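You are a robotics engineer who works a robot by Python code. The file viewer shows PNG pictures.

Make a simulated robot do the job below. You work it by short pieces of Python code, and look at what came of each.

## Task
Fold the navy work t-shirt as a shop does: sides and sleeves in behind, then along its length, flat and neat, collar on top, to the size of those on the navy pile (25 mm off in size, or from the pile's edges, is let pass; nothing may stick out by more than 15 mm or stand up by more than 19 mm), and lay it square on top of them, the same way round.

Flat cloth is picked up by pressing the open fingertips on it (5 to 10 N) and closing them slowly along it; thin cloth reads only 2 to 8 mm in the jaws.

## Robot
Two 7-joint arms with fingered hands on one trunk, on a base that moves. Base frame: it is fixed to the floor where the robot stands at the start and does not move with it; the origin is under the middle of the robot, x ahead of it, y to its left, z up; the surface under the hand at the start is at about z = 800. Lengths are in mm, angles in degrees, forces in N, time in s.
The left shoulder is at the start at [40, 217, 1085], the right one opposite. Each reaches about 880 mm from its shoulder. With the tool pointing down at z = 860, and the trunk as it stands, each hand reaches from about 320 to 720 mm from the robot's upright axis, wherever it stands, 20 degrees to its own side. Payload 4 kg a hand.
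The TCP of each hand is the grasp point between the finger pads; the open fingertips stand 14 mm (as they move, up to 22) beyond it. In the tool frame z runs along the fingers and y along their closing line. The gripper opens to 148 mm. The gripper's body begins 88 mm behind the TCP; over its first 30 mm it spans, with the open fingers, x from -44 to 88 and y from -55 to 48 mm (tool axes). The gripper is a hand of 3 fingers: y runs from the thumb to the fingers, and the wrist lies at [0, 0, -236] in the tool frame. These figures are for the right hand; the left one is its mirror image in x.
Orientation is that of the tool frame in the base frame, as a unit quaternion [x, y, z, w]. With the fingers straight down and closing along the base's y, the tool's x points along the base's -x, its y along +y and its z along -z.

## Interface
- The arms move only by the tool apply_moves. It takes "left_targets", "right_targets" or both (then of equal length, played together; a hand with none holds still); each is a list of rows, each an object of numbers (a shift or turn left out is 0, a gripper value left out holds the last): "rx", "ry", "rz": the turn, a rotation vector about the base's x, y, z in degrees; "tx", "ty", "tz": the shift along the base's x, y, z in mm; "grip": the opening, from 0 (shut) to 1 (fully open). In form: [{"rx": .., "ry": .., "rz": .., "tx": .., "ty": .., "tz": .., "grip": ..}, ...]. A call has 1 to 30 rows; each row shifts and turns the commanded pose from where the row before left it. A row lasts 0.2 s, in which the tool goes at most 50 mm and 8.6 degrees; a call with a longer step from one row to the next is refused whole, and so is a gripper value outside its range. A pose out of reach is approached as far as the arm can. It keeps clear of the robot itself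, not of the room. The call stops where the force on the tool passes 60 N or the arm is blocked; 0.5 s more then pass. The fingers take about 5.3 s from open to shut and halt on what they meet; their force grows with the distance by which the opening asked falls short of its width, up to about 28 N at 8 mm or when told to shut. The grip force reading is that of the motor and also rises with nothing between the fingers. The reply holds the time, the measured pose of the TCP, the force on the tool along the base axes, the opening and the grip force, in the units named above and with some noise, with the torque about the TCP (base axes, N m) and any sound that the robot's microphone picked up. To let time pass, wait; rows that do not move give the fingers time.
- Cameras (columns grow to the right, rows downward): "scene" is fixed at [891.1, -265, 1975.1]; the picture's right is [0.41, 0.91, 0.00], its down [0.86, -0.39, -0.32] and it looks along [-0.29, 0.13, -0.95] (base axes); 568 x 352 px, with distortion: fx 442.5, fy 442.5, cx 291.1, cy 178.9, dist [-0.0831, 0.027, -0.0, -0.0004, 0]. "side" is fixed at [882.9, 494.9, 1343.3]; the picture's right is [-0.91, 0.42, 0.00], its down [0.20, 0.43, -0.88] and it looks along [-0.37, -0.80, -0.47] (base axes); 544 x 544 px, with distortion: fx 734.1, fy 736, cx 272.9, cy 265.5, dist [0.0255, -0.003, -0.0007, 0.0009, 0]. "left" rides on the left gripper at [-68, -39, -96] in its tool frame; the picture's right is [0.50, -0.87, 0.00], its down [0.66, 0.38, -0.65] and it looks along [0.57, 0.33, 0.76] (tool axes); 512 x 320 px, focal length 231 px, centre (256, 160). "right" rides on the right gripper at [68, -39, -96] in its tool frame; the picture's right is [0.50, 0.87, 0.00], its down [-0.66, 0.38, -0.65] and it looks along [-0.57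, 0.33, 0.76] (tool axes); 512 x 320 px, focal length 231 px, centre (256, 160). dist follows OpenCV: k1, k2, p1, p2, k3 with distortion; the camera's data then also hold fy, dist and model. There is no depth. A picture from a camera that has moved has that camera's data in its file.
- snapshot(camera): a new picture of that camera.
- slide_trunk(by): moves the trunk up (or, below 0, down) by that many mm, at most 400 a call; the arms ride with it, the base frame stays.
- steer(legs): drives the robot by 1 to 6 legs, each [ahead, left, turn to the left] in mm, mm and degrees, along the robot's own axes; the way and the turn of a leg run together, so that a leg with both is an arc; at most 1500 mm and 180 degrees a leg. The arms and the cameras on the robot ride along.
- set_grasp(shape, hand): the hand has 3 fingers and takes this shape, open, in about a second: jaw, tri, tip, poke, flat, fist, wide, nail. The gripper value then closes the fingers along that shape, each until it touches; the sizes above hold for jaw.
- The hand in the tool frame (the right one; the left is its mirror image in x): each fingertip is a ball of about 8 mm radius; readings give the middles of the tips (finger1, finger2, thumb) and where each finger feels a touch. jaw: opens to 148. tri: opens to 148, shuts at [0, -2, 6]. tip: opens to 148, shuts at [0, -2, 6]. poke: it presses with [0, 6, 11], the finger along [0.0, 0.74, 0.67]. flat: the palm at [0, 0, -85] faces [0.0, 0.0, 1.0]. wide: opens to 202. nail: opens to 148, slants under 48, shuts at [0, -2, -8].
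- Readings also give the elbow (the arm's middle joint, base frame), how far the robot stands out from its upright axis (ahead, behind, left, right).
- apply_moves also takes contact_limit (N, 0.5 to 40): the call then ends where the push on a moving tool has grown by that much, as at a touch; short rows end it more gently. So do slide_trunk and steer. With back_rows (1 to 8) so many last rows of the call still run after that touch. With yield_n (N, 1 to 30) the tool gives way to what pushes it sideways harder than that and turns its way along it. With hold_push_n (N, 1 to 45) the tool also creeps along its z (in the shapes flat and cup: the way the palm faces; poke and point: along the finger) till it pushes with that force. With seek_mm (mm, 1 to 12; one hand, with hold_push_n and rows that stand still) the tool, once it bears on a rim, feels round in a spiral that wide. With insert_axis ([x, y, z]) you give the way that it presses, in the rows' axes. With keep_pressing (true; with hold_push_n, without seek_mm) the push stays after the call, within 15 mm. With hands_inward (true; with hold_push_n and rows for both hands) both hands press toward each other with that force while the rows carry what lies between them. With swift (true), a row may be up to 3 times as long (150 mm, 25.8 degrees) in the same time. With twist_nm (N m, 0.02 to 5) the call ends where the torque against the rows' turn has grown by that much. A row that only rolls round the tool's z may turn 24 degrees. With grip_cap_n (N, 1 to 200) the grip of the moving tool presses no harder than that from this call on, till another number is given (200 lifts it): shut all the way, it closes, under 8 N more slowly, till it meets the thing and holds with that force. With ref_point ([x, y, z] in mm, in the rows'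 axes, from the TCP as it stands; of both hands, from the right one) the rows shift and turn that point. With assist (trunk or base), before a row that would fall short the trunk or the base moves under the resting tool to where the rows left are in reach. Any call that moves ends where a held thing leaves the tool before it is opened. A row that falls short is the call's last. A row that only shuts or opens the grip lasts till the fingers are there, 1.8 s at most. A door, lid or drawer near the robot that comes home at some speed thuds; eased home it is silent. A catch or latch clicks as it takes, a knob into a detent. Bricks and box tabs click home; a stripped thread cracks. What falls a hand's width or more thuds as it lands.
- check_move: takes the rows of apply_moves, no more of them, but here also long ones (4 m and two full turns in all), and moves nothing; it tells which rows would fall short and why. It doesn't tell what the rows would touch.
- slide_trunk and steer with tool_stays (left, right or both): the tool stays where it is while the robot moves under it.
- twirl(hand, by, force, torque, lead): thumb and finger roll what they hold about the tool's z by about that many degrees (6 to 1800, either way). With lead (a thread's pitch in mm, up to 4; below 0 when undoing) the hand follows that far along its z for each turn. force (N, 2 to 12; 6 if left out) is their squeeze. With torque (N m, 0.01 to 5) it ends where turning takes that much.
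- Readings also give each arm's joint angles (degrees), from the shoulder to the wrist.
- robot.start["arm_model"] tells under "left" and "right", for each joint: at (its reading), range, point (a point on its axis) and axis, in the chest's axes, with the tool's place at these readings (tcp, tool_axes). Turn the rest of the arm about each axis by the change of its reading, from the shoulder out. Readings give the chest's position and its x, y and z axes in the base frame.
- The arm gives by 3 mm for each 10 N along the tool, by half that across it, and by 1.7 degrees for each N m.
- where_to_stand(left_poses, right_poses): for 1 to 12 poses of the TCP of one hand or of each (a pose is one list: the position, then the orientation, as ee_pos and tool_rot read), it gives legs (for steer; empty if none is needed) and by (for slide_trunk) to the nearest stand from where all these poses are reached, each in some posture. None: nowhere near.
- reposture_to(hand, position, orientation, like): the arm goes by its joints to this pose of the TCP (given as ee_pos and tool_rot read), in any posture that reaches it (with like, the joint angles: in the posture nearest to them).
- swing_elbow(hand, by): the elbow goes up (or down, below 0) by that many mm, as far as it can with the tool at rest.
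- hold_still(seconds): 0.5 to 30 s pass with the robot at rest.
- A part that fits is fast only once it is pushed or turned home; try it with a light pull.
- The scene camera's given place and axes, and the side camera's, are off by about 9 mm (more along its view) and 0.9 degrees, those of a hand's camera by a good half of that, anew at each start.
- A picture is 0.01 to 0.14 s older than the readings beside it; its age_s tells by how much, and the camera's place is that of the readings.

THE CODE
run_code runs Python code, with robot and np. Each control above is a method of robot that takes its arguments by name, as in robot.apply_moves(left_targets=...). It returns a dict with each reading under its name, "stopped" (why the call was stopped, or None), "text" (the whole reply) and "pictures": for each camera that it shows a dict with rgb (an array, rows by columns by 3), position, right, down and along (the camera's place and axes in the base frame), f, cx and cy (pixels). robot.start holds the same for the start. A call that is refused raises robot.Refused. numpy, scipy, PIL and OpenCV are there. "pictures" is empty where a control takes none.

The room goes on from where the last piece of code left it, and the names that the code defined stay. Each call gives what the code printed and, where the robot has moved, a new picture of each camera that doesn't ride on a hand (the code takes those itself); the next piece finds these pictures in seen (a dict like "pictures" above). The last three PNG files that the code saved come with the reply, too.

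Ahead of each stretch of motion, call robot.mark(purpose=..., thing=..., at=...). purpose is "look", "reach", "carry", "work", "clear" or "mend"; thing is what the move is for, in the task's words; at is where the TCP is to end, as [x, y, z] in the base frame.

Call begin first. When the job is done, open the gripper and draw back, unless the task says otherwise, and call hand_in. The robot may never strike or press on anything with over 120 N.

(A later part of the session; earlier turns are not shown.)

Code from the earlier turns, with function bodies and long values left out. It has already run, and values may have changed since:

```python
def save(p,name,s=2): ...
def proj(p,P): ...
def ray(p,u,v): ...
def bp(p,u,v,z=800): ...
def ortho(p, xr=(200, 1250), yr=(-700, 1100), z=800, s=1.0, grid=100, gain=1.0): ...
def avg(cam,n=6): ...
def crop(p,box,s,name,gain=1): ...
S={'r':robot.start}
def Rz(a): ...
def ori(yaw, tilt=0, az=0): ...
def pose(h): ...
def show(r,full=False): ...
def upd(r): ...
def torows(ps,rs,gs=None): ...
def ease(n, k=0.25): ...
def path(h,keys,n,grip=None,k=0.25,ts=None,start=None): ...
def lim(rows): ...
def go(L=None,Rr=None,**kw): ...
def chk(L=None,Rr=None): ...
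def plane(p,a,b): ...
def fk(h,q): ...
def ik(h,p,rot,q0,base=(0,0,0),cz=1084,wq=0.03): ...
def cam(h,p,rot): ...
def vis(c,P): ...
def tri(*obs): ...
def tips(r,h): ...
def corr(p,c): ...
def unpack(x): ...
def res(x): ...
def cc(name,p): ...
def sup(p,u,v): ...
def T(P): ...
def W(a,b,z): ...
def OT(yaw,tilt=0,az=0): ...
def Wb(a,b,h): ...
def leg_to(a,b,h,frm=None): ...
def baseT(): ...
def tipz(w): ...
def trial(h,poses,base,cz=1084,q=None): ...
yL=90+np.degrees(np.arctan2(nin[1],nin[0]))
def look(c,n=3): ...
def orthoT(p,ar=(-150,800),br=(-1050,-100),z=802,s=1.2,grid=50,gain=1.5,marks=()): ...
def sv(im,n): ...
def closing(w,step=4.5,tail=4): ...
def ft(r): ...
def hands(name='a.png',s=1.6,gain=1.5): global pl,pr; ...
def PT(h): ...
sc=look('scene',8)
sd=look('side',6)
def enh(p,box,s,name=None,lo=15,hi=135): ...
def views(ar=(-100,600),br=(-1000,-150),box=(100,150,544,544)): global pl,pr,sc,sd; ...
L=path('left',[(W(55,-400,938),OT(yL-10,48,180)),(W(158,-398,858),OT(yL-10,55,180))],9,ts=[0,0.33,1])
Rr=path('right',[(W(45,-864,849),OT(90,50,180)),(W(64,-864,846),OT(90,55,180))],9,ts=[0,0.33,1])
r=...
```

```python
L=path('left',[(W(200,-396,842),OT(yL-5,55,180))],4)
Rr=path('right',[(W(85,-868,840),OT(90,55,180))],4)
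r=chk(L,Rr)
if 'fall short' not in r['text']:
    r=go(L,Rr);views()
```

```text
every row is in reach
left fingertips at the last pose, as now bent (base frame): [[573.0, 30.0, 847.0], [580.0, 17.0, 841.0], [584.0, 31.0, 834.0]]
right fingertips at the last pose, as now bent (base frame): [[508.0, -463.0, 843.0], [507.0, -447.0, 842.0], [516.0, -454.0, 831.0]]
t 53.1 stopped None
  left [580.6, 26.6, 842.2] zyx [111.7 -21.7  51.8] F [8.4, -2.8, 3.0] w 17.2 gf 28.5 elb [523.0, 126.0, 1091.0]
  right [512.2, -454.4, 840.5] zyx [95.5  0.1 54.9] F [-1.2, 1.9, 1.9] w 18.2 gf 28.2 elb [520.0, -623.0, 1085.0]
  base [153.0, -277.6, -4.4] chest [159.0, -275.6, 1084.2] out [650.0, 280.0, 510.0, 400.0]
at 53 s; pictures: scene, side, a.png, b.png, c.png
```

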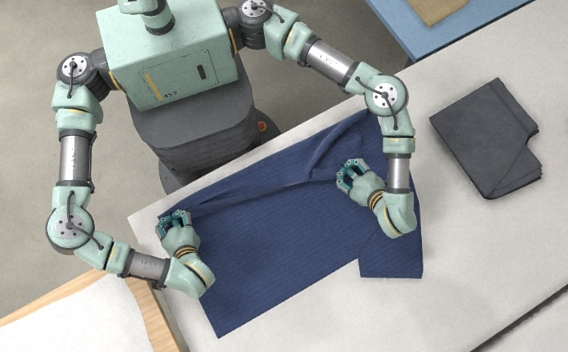

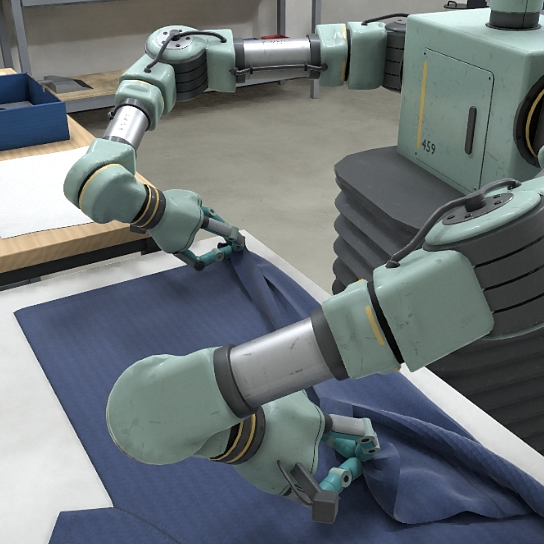

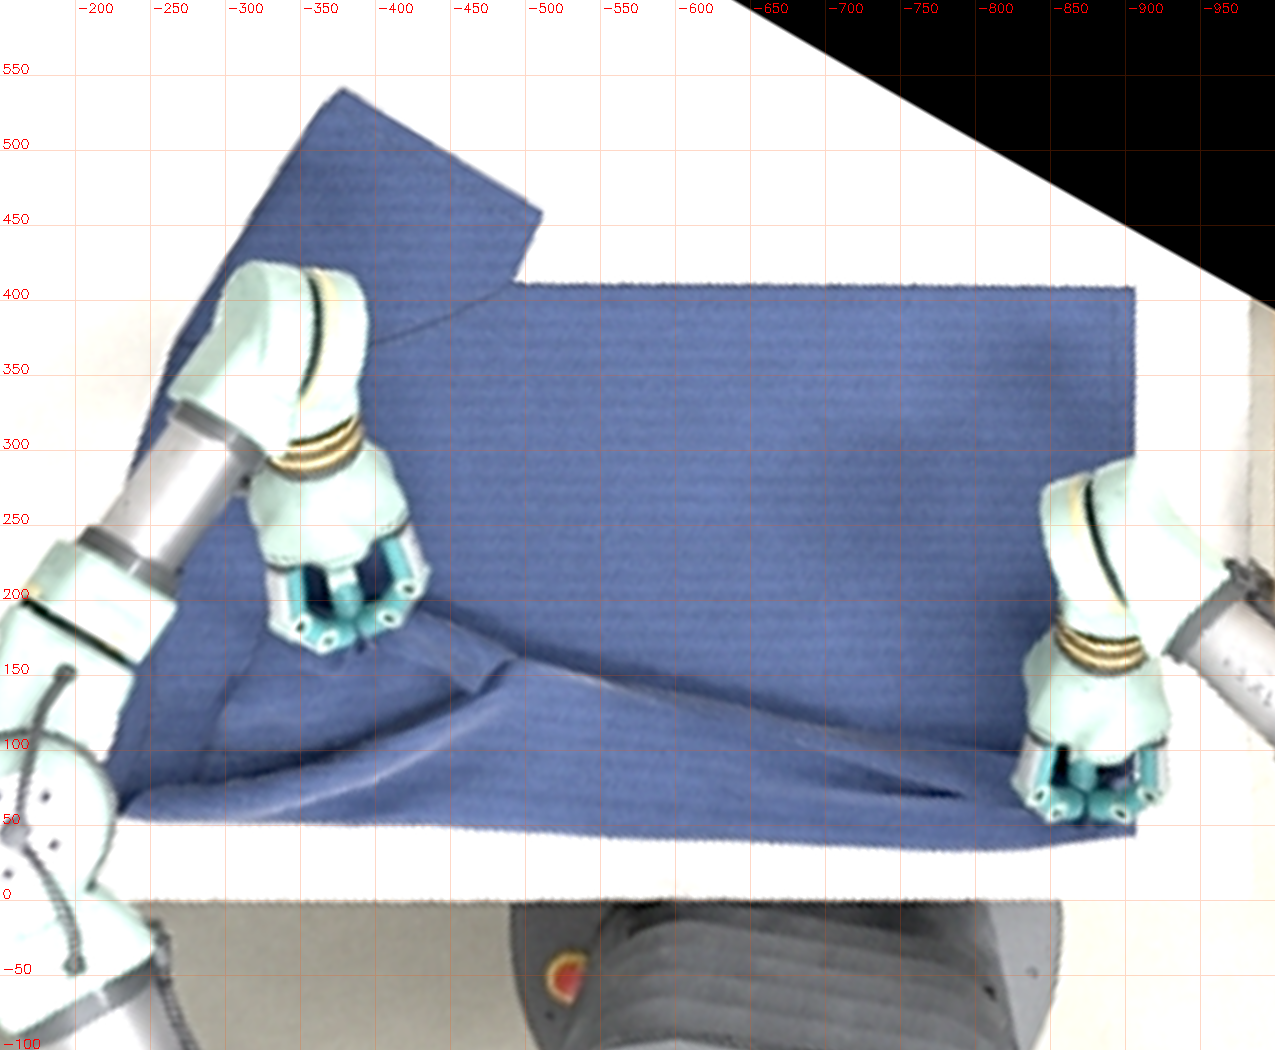

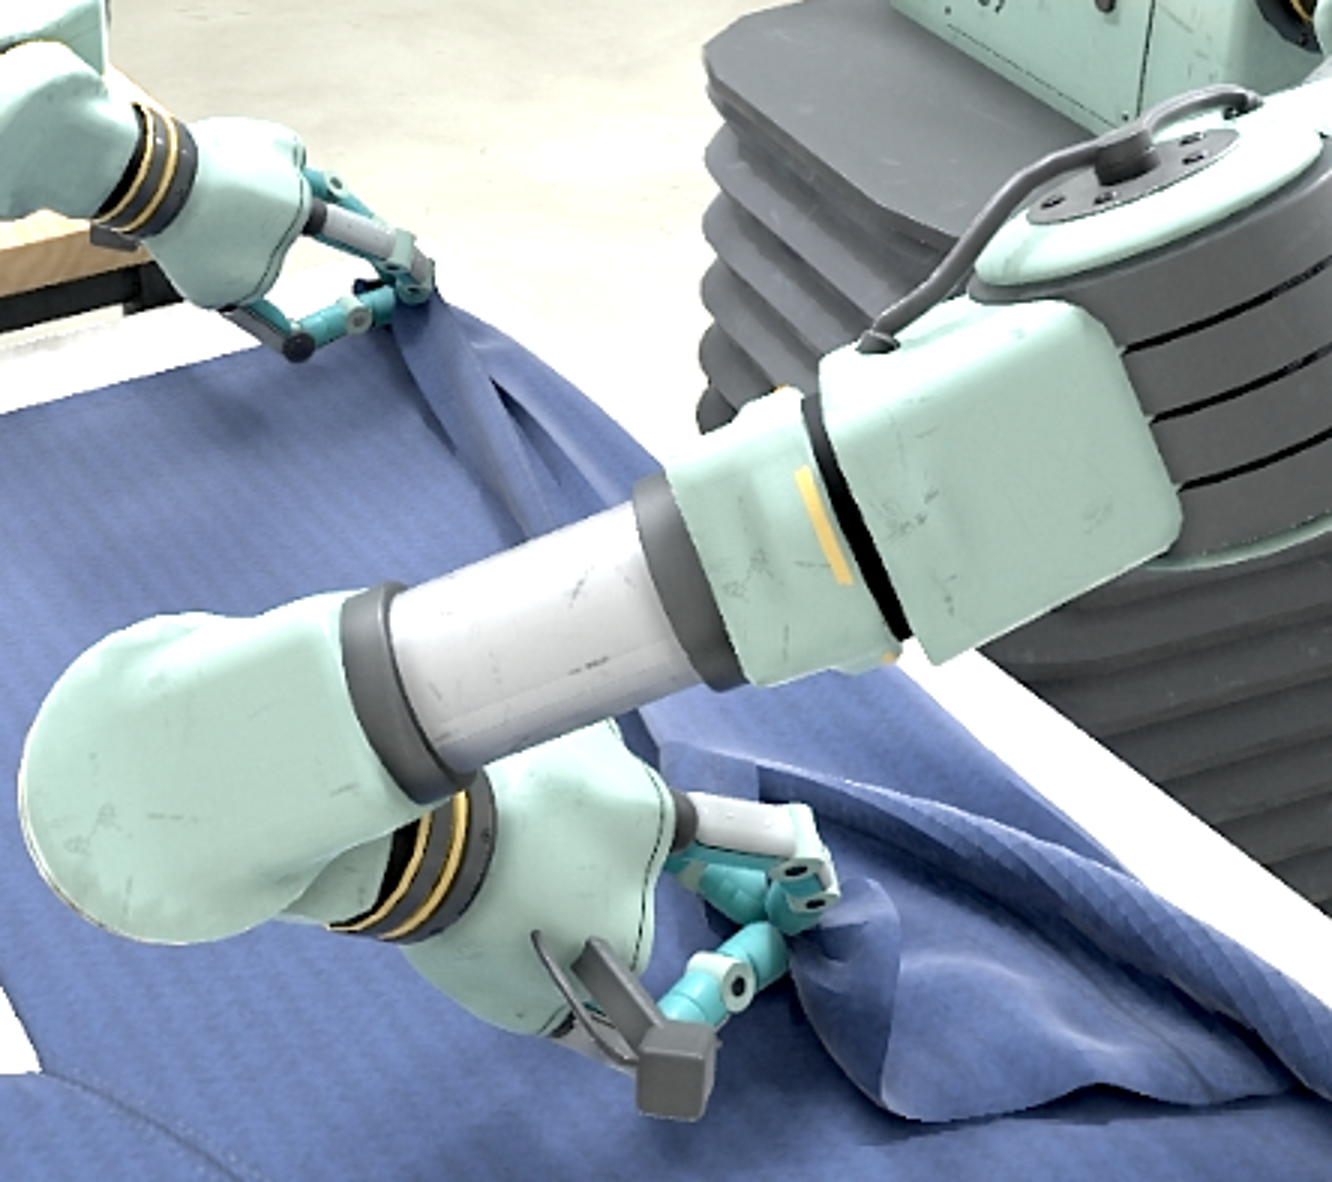

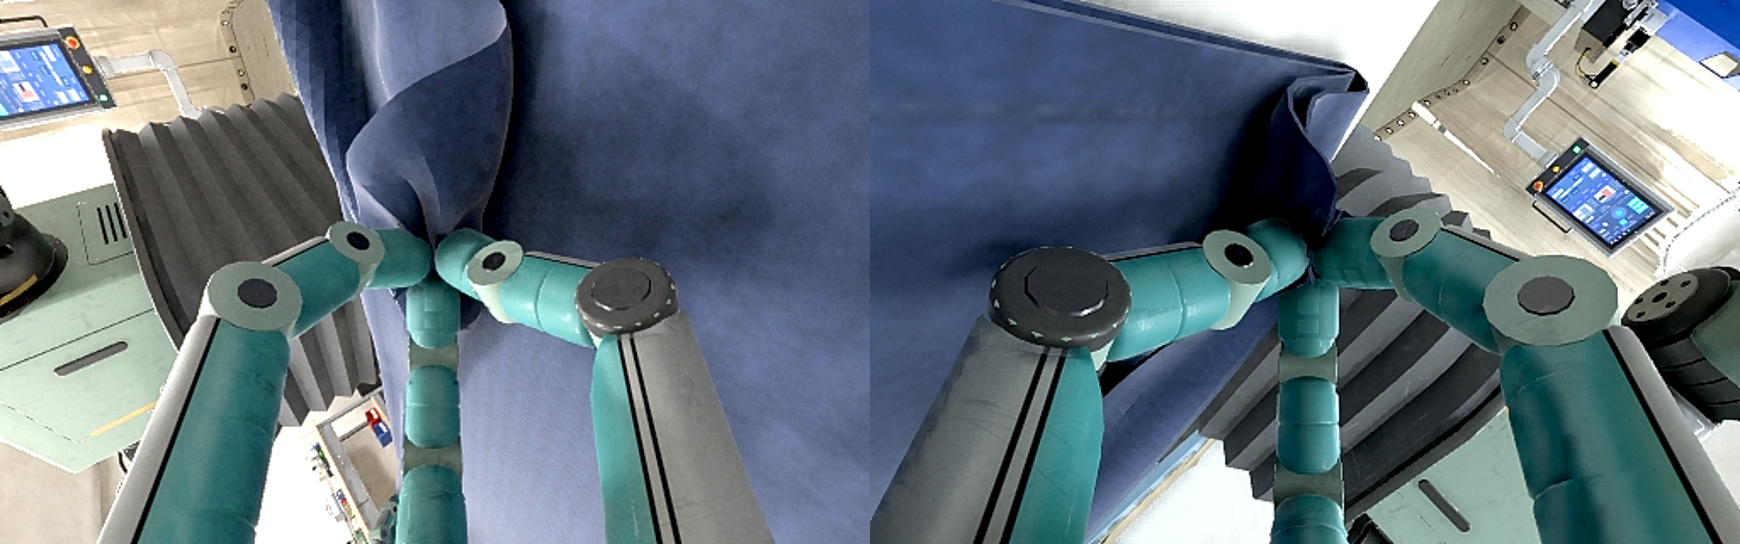

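```python
L=path('left',[(W(152,-418,844),OT(yL-15,55,180))],5)
Rr=path('right',[(W(60,-860,841),OT(90,55,180))],5)
r=chk(L,Rr)
if 'fall short' not in r['text']:
    r=go(L,Rr);views()
```

```text
every row is in reach
left fingertips at the last pose, as now bent (base frame): [[528.0, 5.0, 848.0], [533.0, -9.0, 844.0], [539.0, 2.0, 835.0]]
right fingertips at the last pose, as now bent (base frame): [[483.0, -458.0, 843.0], [482.0, -442.0, 843.0], [490.0, -449.0, 831.0]]
t 54.7 stopped None
  left [535.6, -0.4, 844.1] zyx [105.9 -14.1  53.8] F [9.4, -1.5, 2.5] w 17.2 gf 27.8 elb [501.0, 159.0, 1079.0]
  right [486.4, -449.6, 841.1] zyx [95.5 -0.1 55.4] F [-0.2, 0.6, 2.3] w 18.2 gf 28.1 elb [514.0, -638.0, 1077.0]
  base [153.0, -277.6, -4.4] chest [158.7, -275.5, 1084.2] out [610.0, 280.0, 540.0, 410.0]
at 55 s; pictures: scene, side, a.png, b.png, c.png
```

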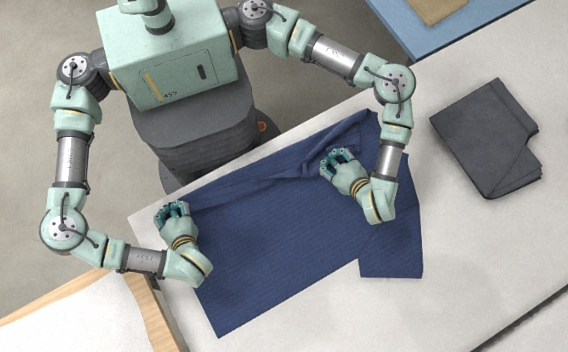

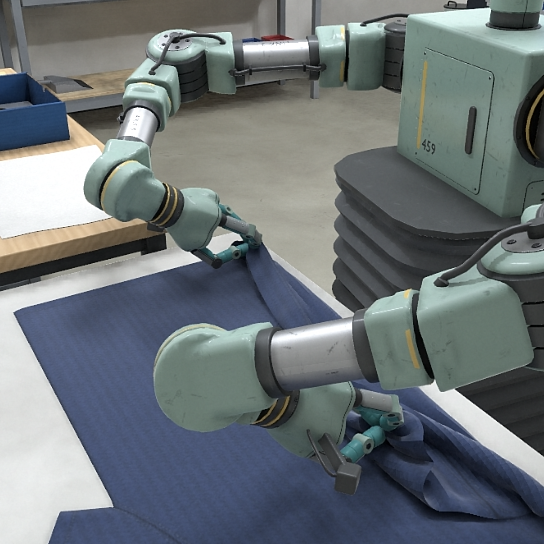

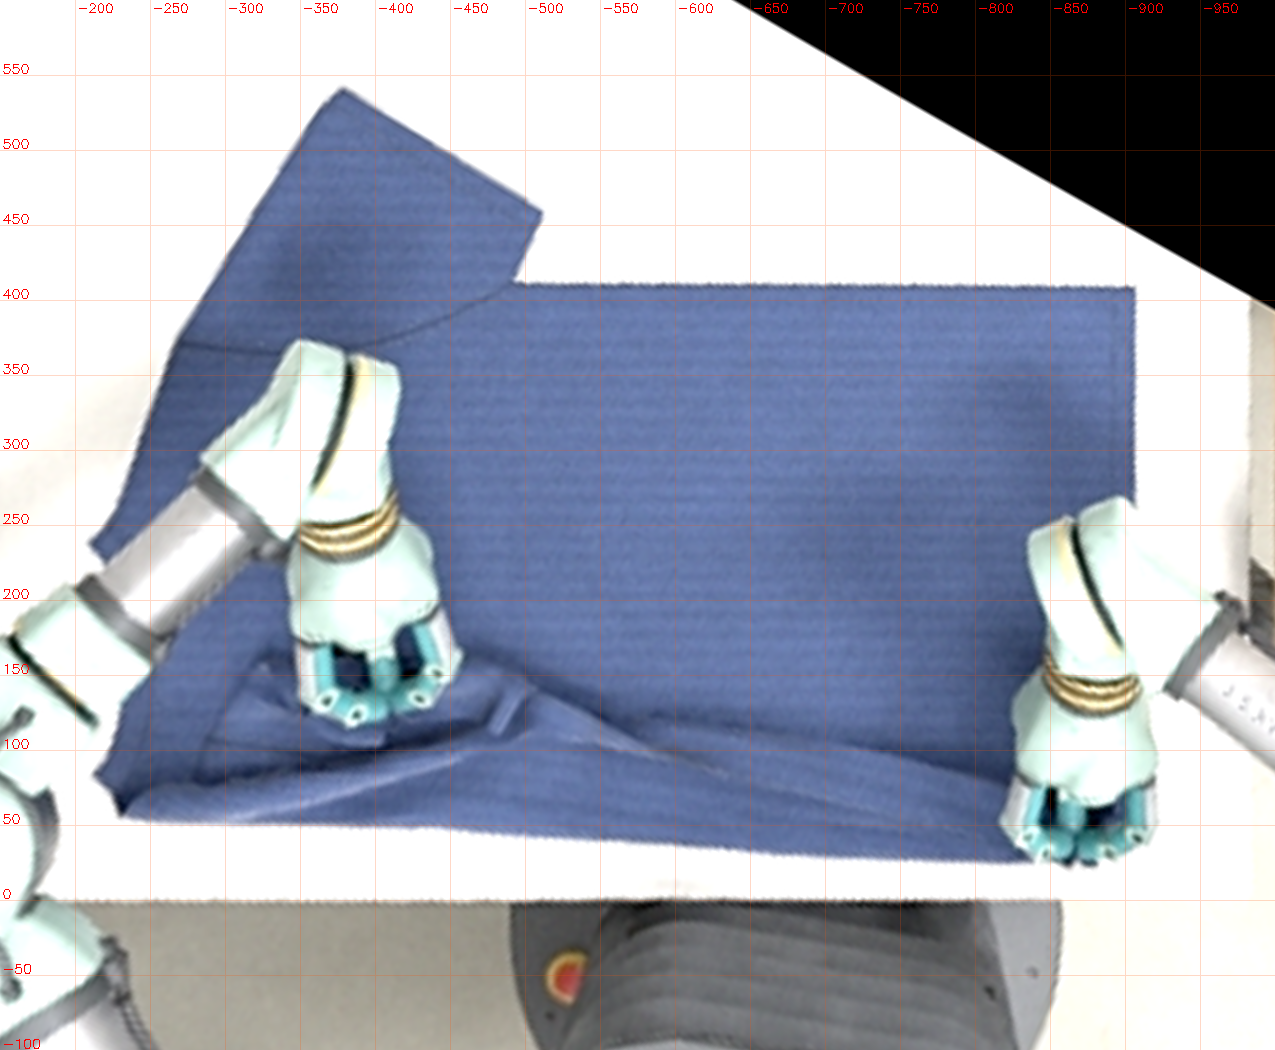

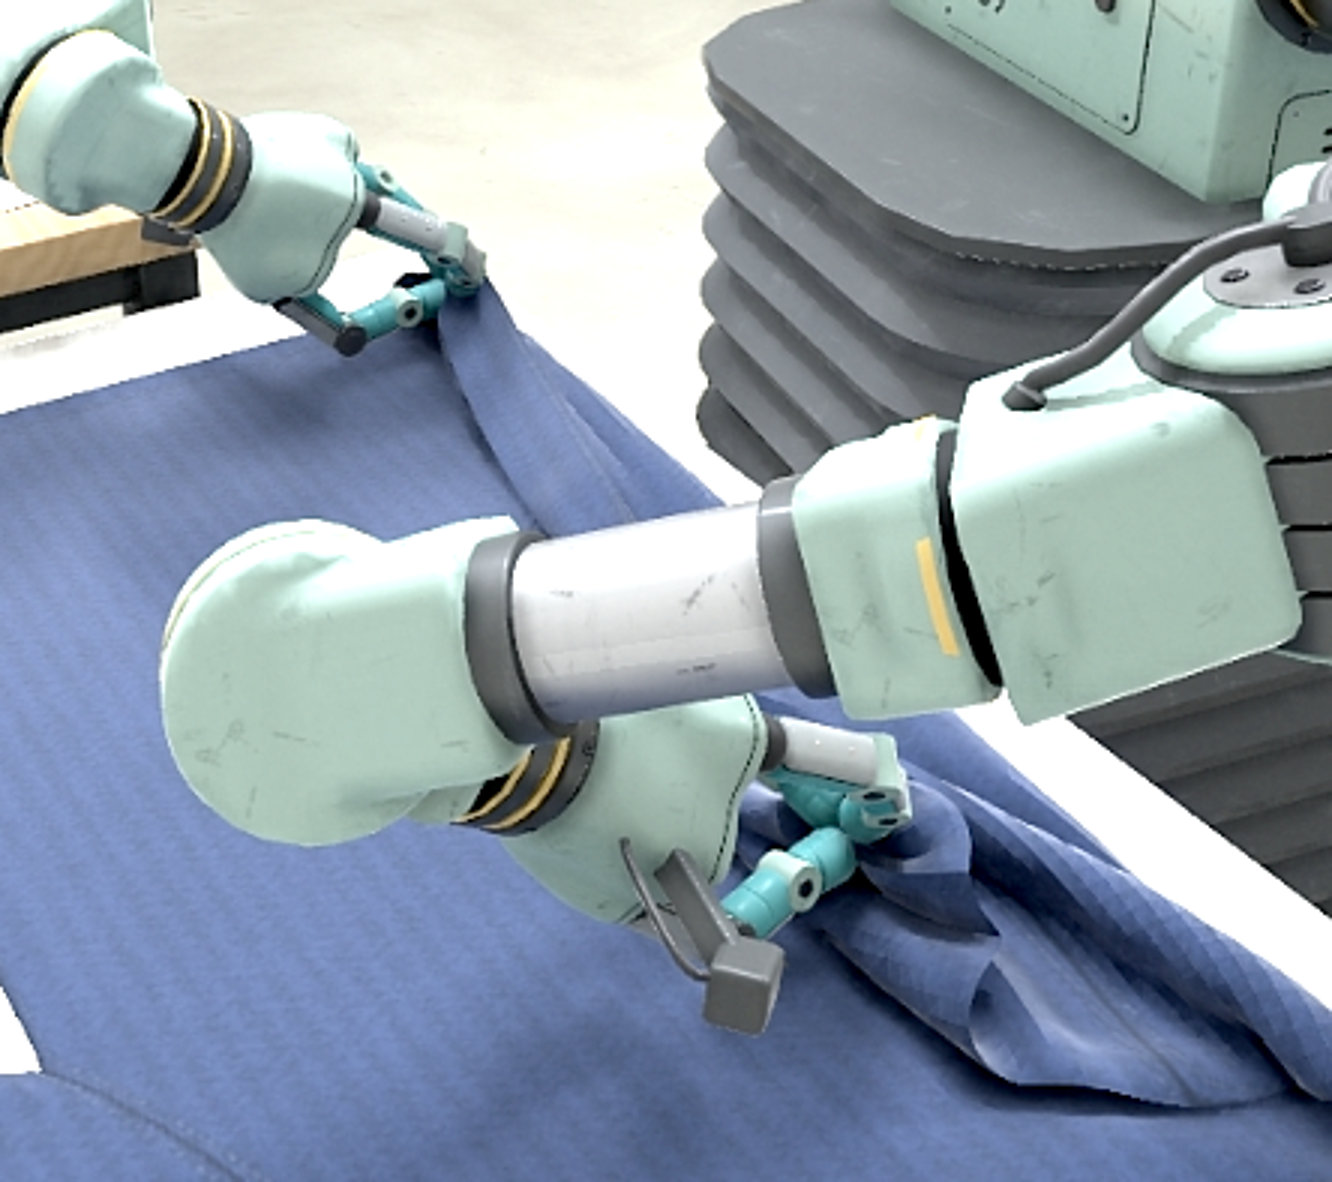

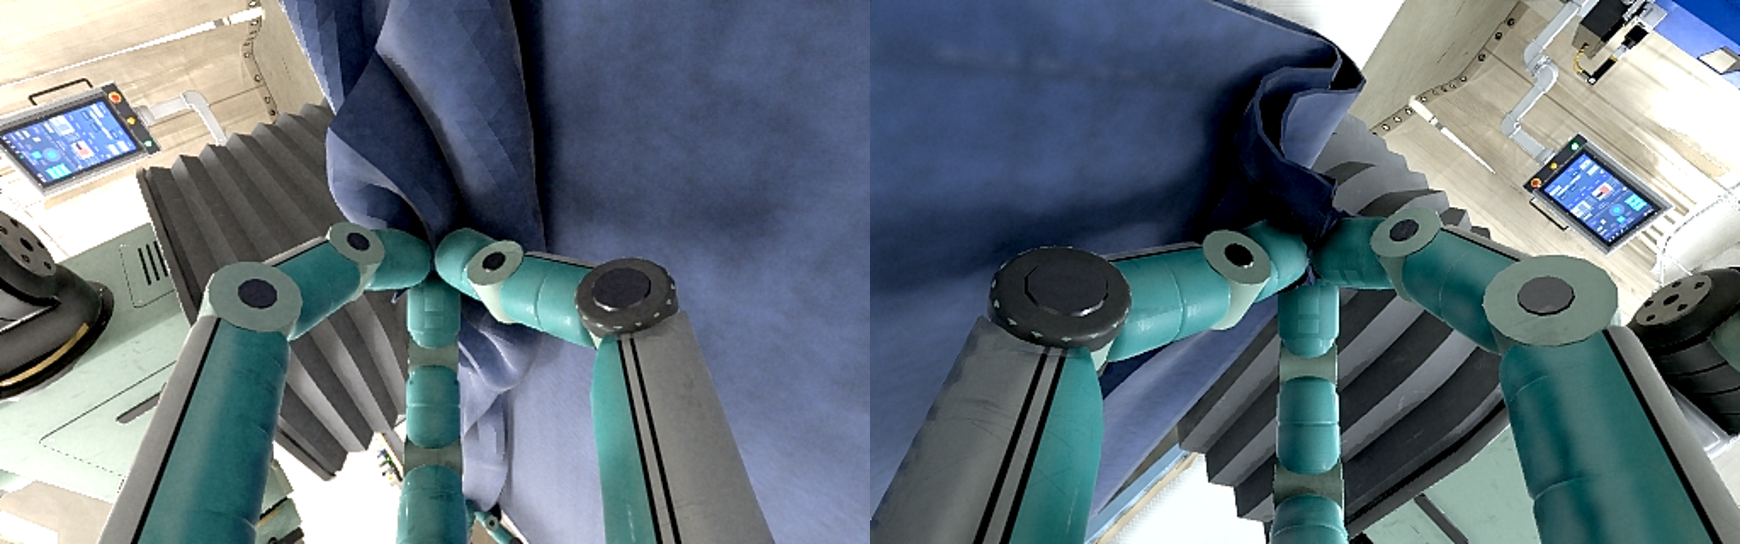

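```python
robot.mark(purpose='mend',thing='navy work t-shirt (near fold rolled in too far)',at=[float(v) for v in W(-25,-412,958)])
oL=OT(yL-15,50,180);oR=OT(90,50,180)
L=path('left',[(W(70,-414,930),oL),(W(-28,-412,958),oL)],10,ts=[0,0.55,1])
Rr=path('right',[(W(38,-850,852),oR),(W(16,-848,856),oR)],10,ts=[0,0.55,1])
r=chk(L,Rr)
if 'fall short' not in r['text']:
    r=go(L,Rr);views()
```

```text
every row is in reach
left fingertips at the last pose, as now bent (base frame): [[347.0, -7.0, 962.0], [353.0, -21.0, 958.0], [359.0, -9.0, 950.0]]
right fingertips at the last pose, as now bent (base frame): [[437.0, -450.0, 858.0], [436.0, -434.0, 857.0], [446.0, -441.0, 846.0]]
t 57.5 stopped None
  left [354.7, -12.3, 957.7] zyx [106.1 -12.6  48.8] F [9.1, -1.2, 2.4] w 17.2 gf 27.4 elb [399.1, 250.0, 1098.0]
  right [440.8, -440.7, 856.3] zyx [95.8  0.1 50. ] F [-1.1, 1.2, 2.5] w 18.2 gf 28.0 elb [499.0, -669.0, 1074.0]
  base [153.0, -277.6, -4.4] chest [157.8, -275.3, 1084.2] out [540.0, 280.0, 610.0, 430.0]
at 58 s; pictures: scene, side, a.png, b.png, c.png
```

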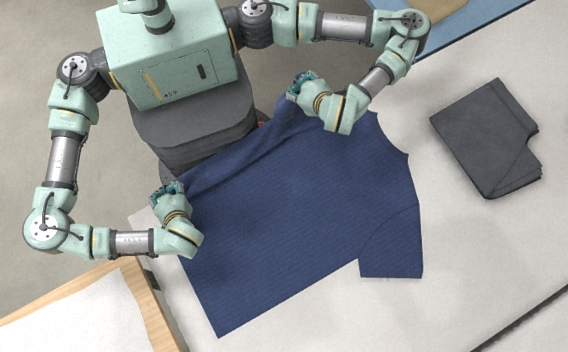

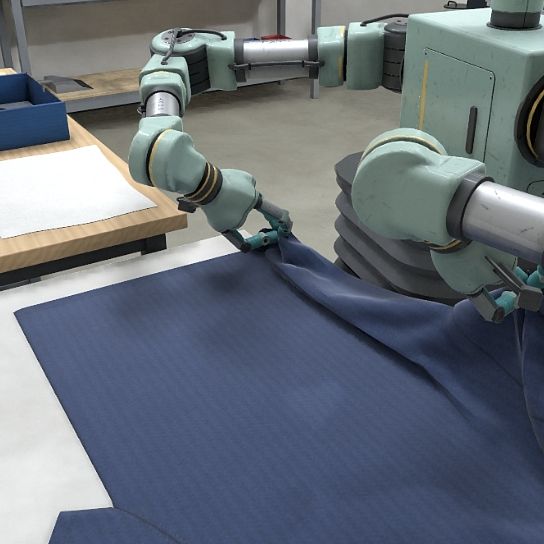

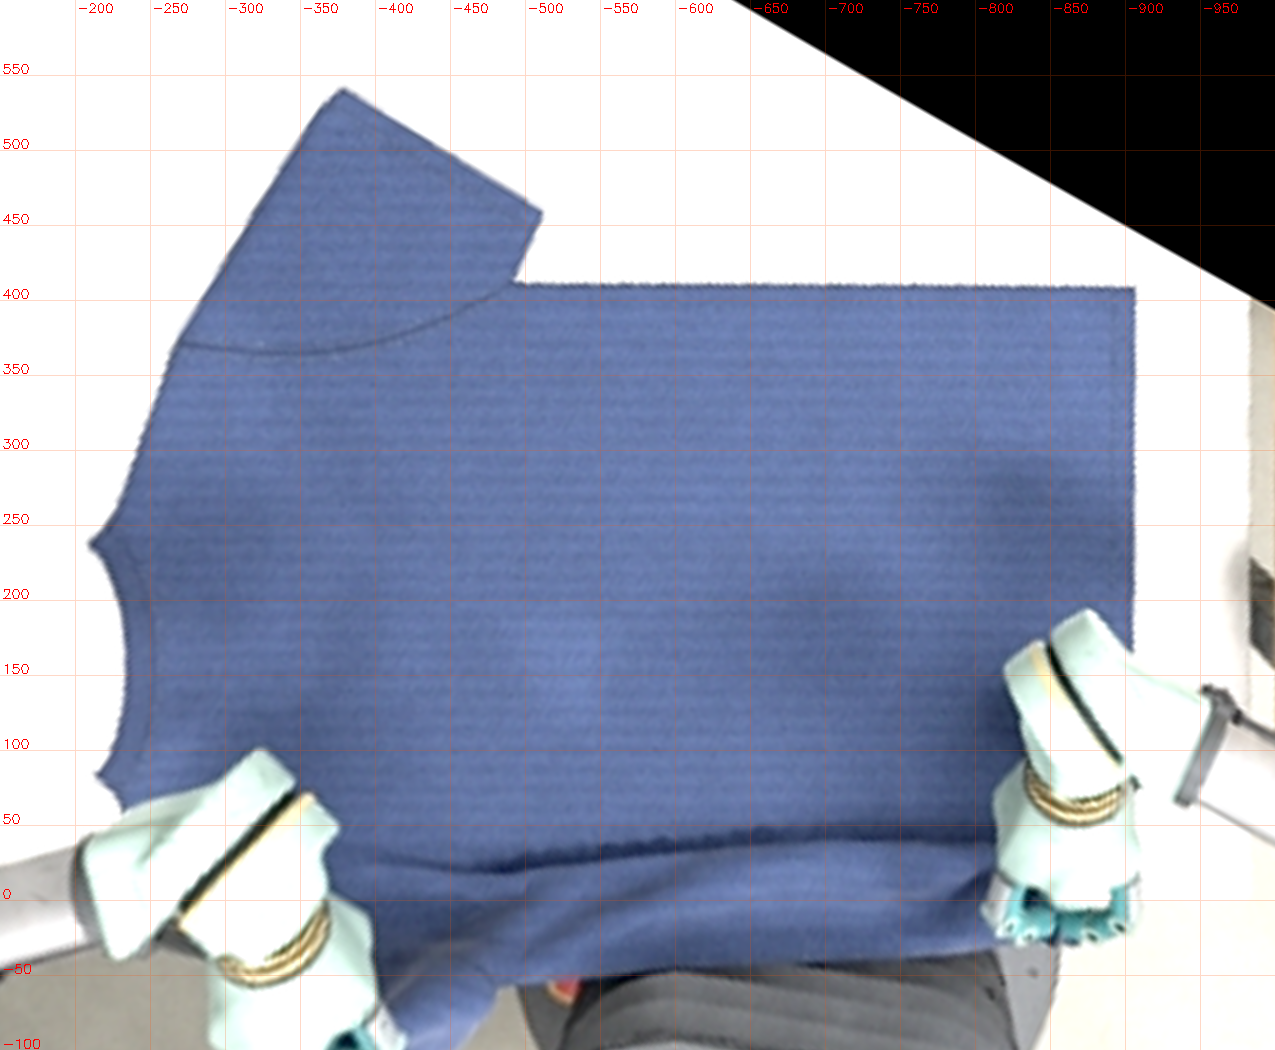

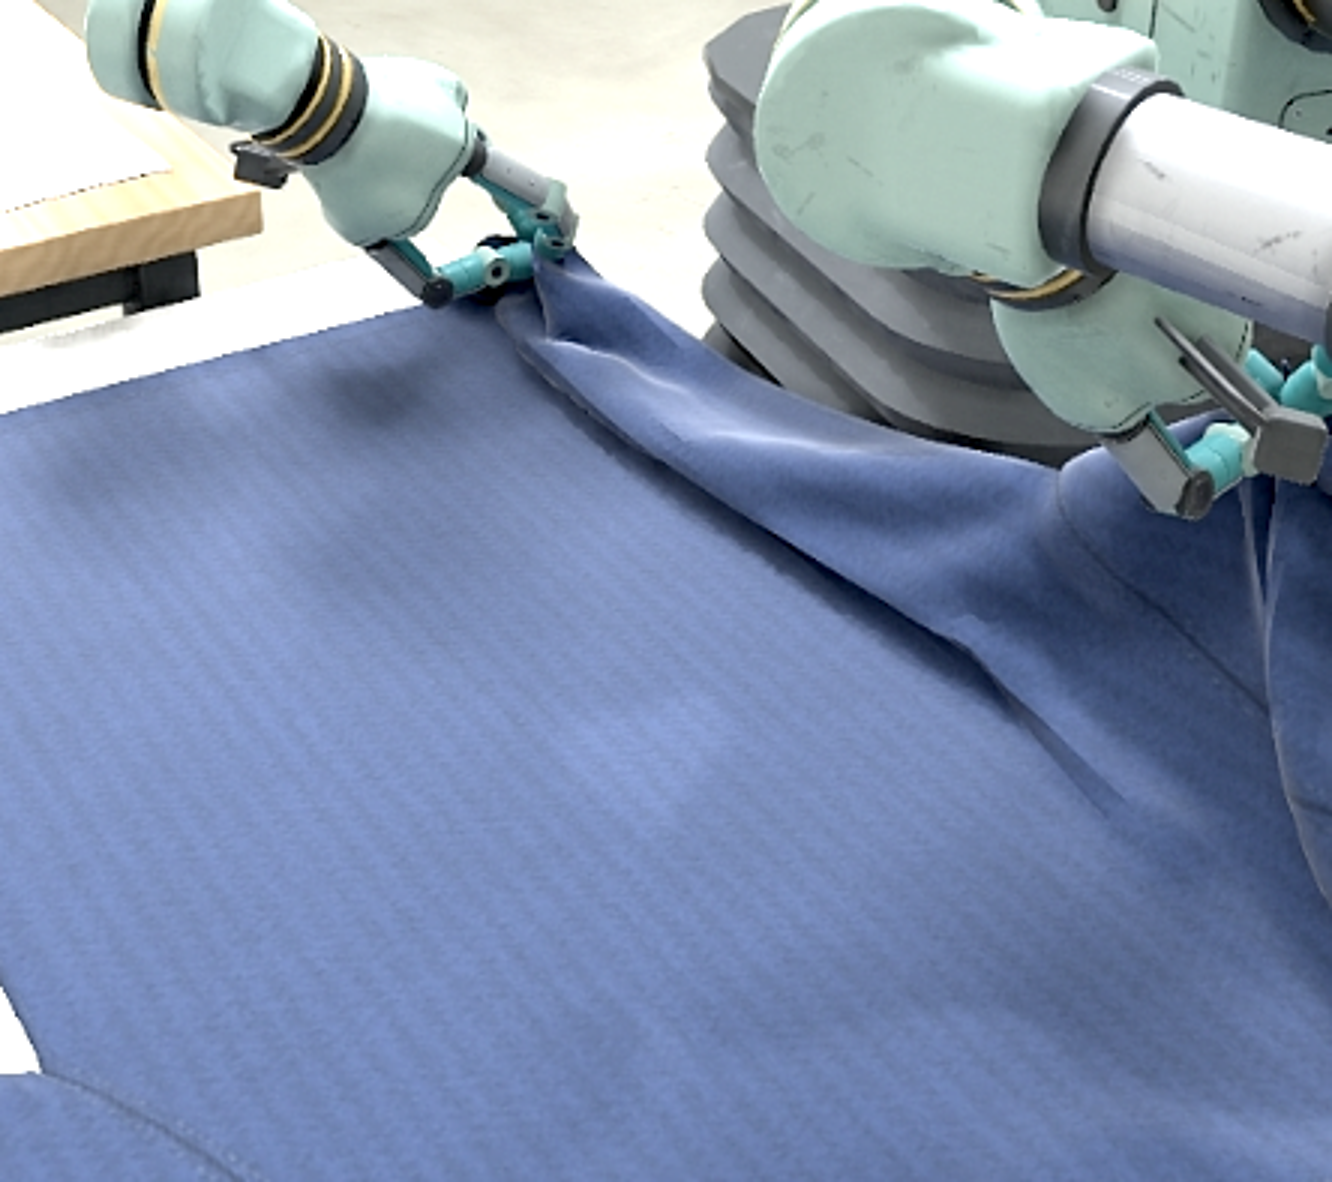

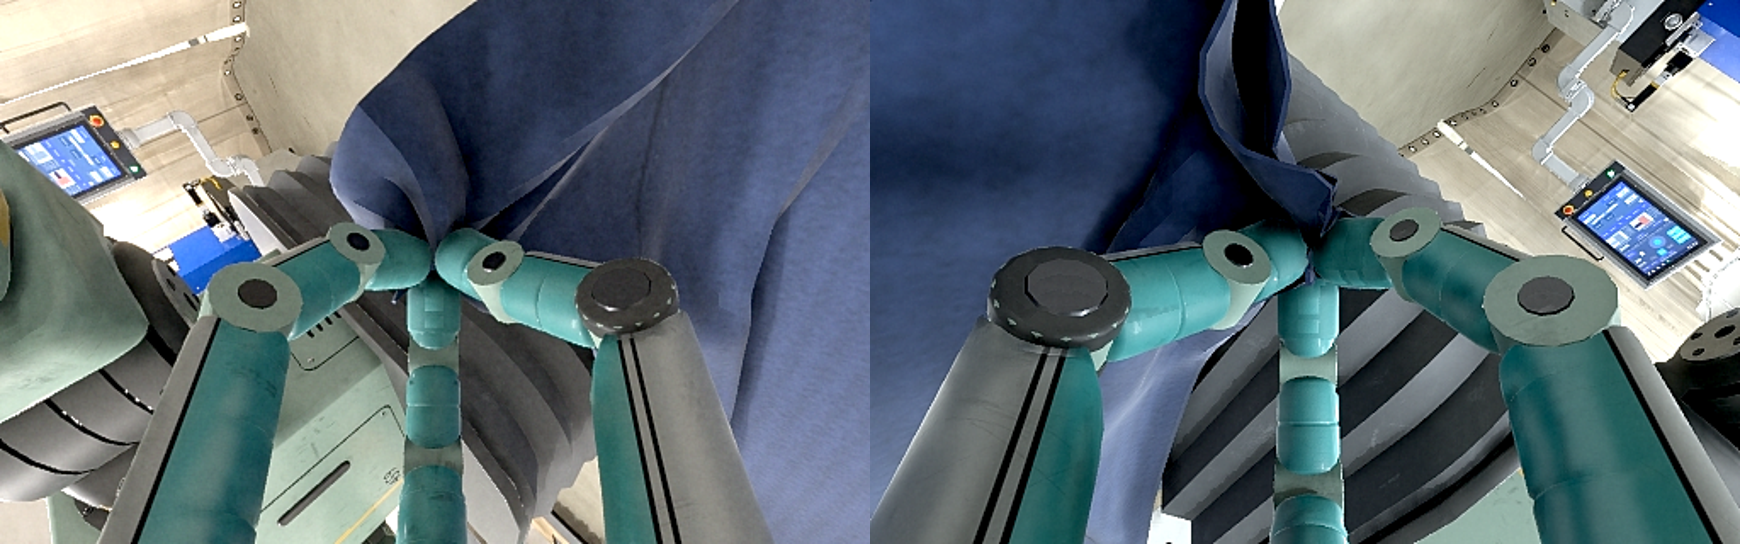

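```python
print(PT('left'), PT('right'))
robot.mark(purpose='work',thing='navy work t-shirt (fold the near side in)',at=[float(v) for v in W(152,-412,846)])
L=path('left',[(W(40,-413,938),OT(yL-15,52,180)),(W(152,-412,846),OT(yL-15,55,180))],12,ts=[0,0.34,1])
Rr=path('right',[(W(34,-848,852),OT(90,52,180)),(W(66,-850,841),OT(90,55,180))],12,ts=[0,0.34,1])
r=chk(L,Rr)
if 'fall short' not in r['text']:
    r=go(L,Rr);views()
```

```text
[ -28.57588637 -412.474459    957.7       ] [  15.51650018 -847.21073704  856.3       ]
every row is in reach
left fingertips at the last pose, as now bent (base frame): [[527.0, 11.0, 851.0], [533.0, -3.0, 847.0], [538.0, 9.0, 837.0]]
right fingertips at the last pose, as now bent (base frame): [[488.0, -448.0, 843.0], [487.0, -432.0, 842.0], [495.0, -439.0, 831.0]]
t 61.4 stopped None
  left [534.2, 6.1, 846.4] zyx [105.9 -13.7  53.4] F [9.1, -1.7, 2.6] w 17.2 gf 27.5 elb [497.0, 164.0, 1079.0]
  right [491.5, -439.4, 840.8] zyx [95.7 -0.1 54.7] F [-1.5, 0.8, 2.5] w 18.2 gf 27.3 elb [518.0, -629.0, 1077.0]
  base [153.0, -277.6, -4.4] chest [158.7, -275.4, 1084.2] out [610.0, 280.0, 540.0, 400.0]
at 61 s; pictures: scene, side, a.png, b.png, c.png
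```

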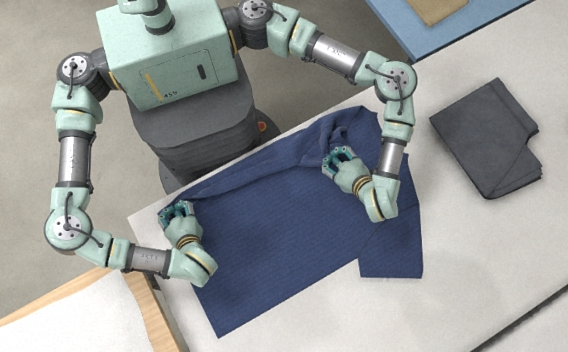

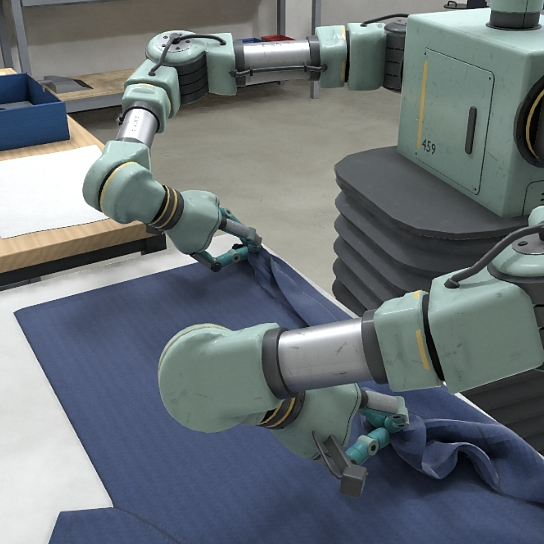

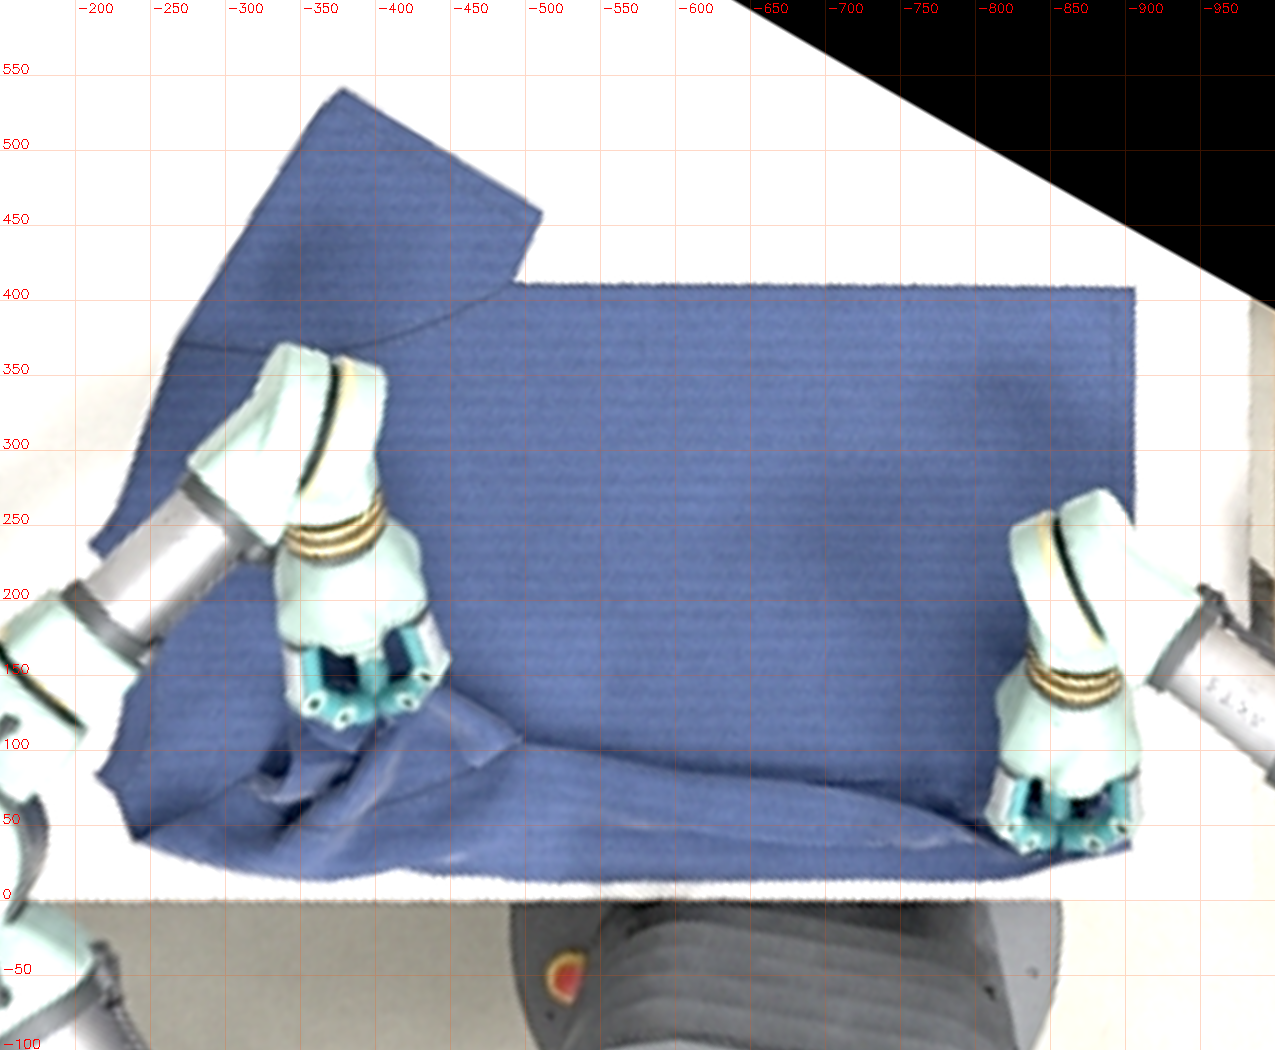

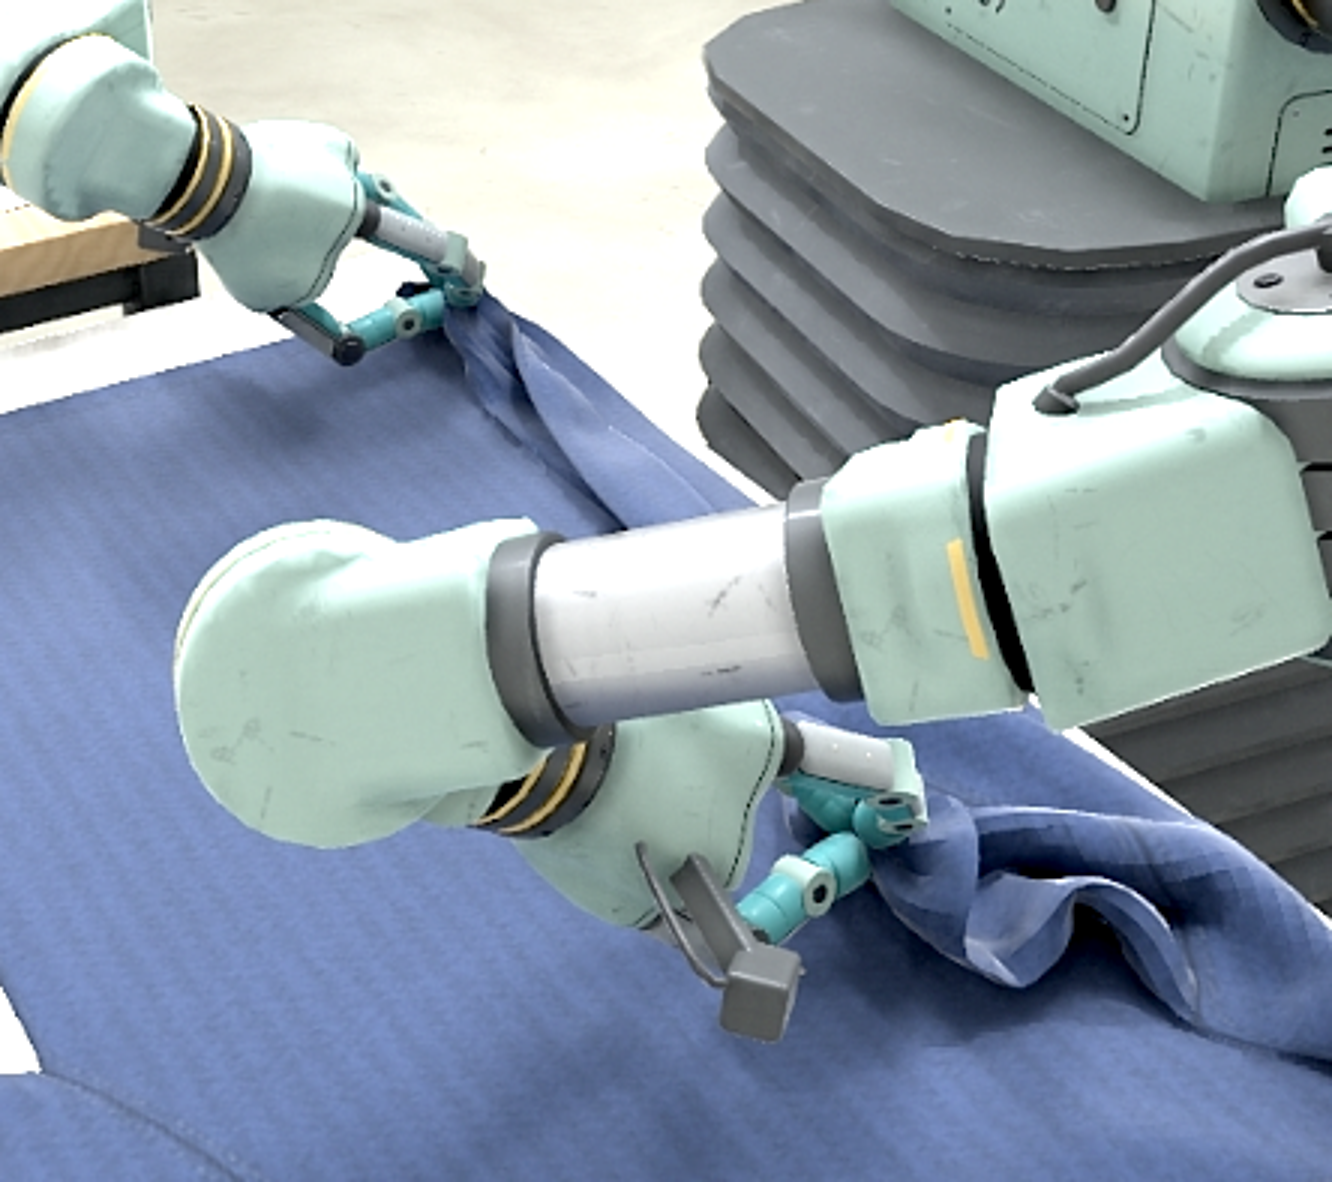

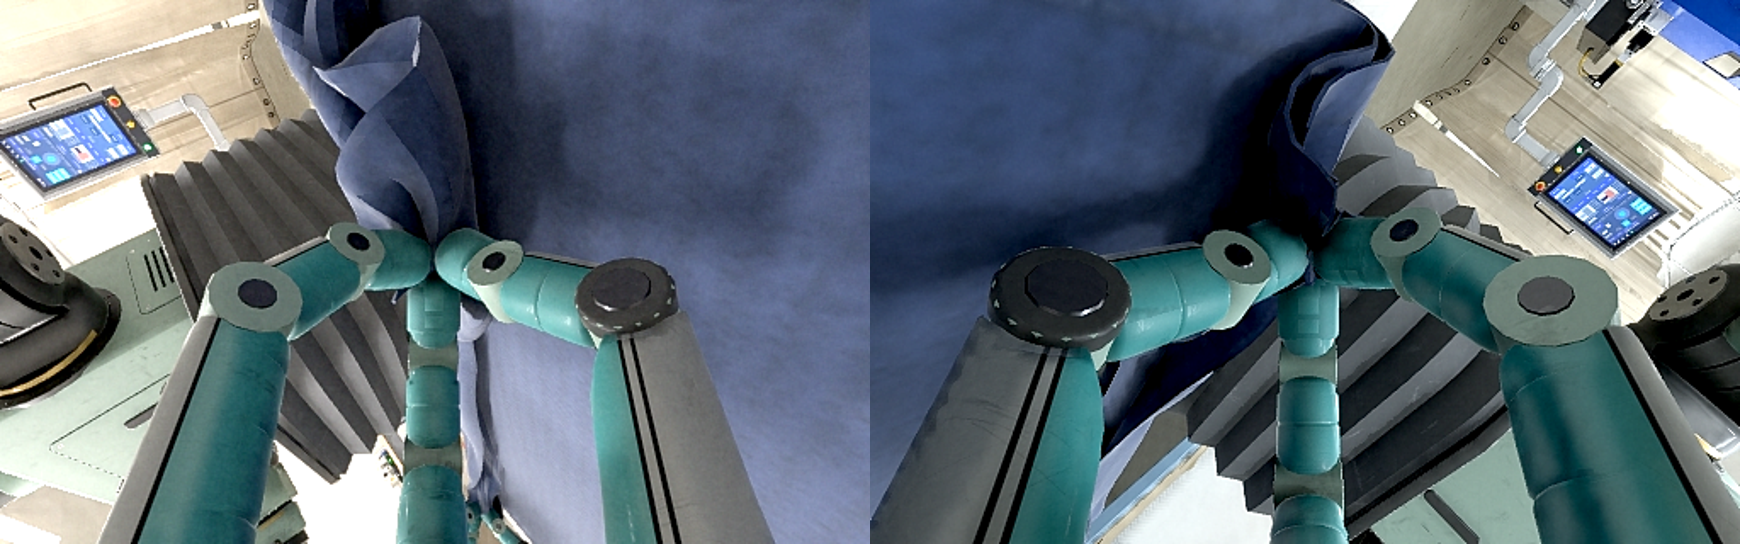

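```python
def addgrip(rows,g,i0=0):
    for i,x in enumerate(rows):
        if i>=i0: x['grip']=g
    return rows
L=path('left',[(W(178,-404,846),OT(yL-15,55,180))],3,k=0)+addgrip(path('left',[(W(198,-402,850),OT(yL-15,45,180))],7,k=0,start=(W(178,-404,846),OT(yL-15,55,180))),40/148)
Rr=path('right',[(W(76,-858,841),OT(90,55,180))],3,k=0)+addgrip(path('right',[(W(94,-860,845),OT(90,45,180))],7,k=0,start=(W(76,-858,841),OT(90,55,180))),40/148)
r=chk(L,Rr)
if 'fall short' not in r['text']:
    r=go(L,Rr);views()
```

```text
every row is in reach
left fingertips at the last pose, as now bent (base frame): [[571.0, 25.0, 853.0], [578.0, 11.0, 850.0], [584.0, 23.0, 842.0]]
right fingertips at the last pose, as now bent (base frame): [[516.0, -454.0, 847.0], [515.0, -438.0, 846.0], [526.0, -445.0, 836.0]]
t 64.1 stopped None
  left [579.0, 20.2, 850.2] zyx [107.5 -12.2  44.3] F [8.1, -1.4, 3.2] w 39.6 gf 0.1 elb [502.0, 157.0, 1096.0]
  right [520.1, -445.2, 845.0] zyx [95.7  0.1 45.1] F [-1.5, 0.9, 2.8] w 40.6 gf 0.1 elb [514.0, -638.0, 1095.0]
  base [153.0, -277.6, -4.4] chest [158.9, -275.5, 1084.2] out [630.0, 280.0, 530.0, 410.0]
at 64 s; pictures: scene, side, a.png, b.png, c.png
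```

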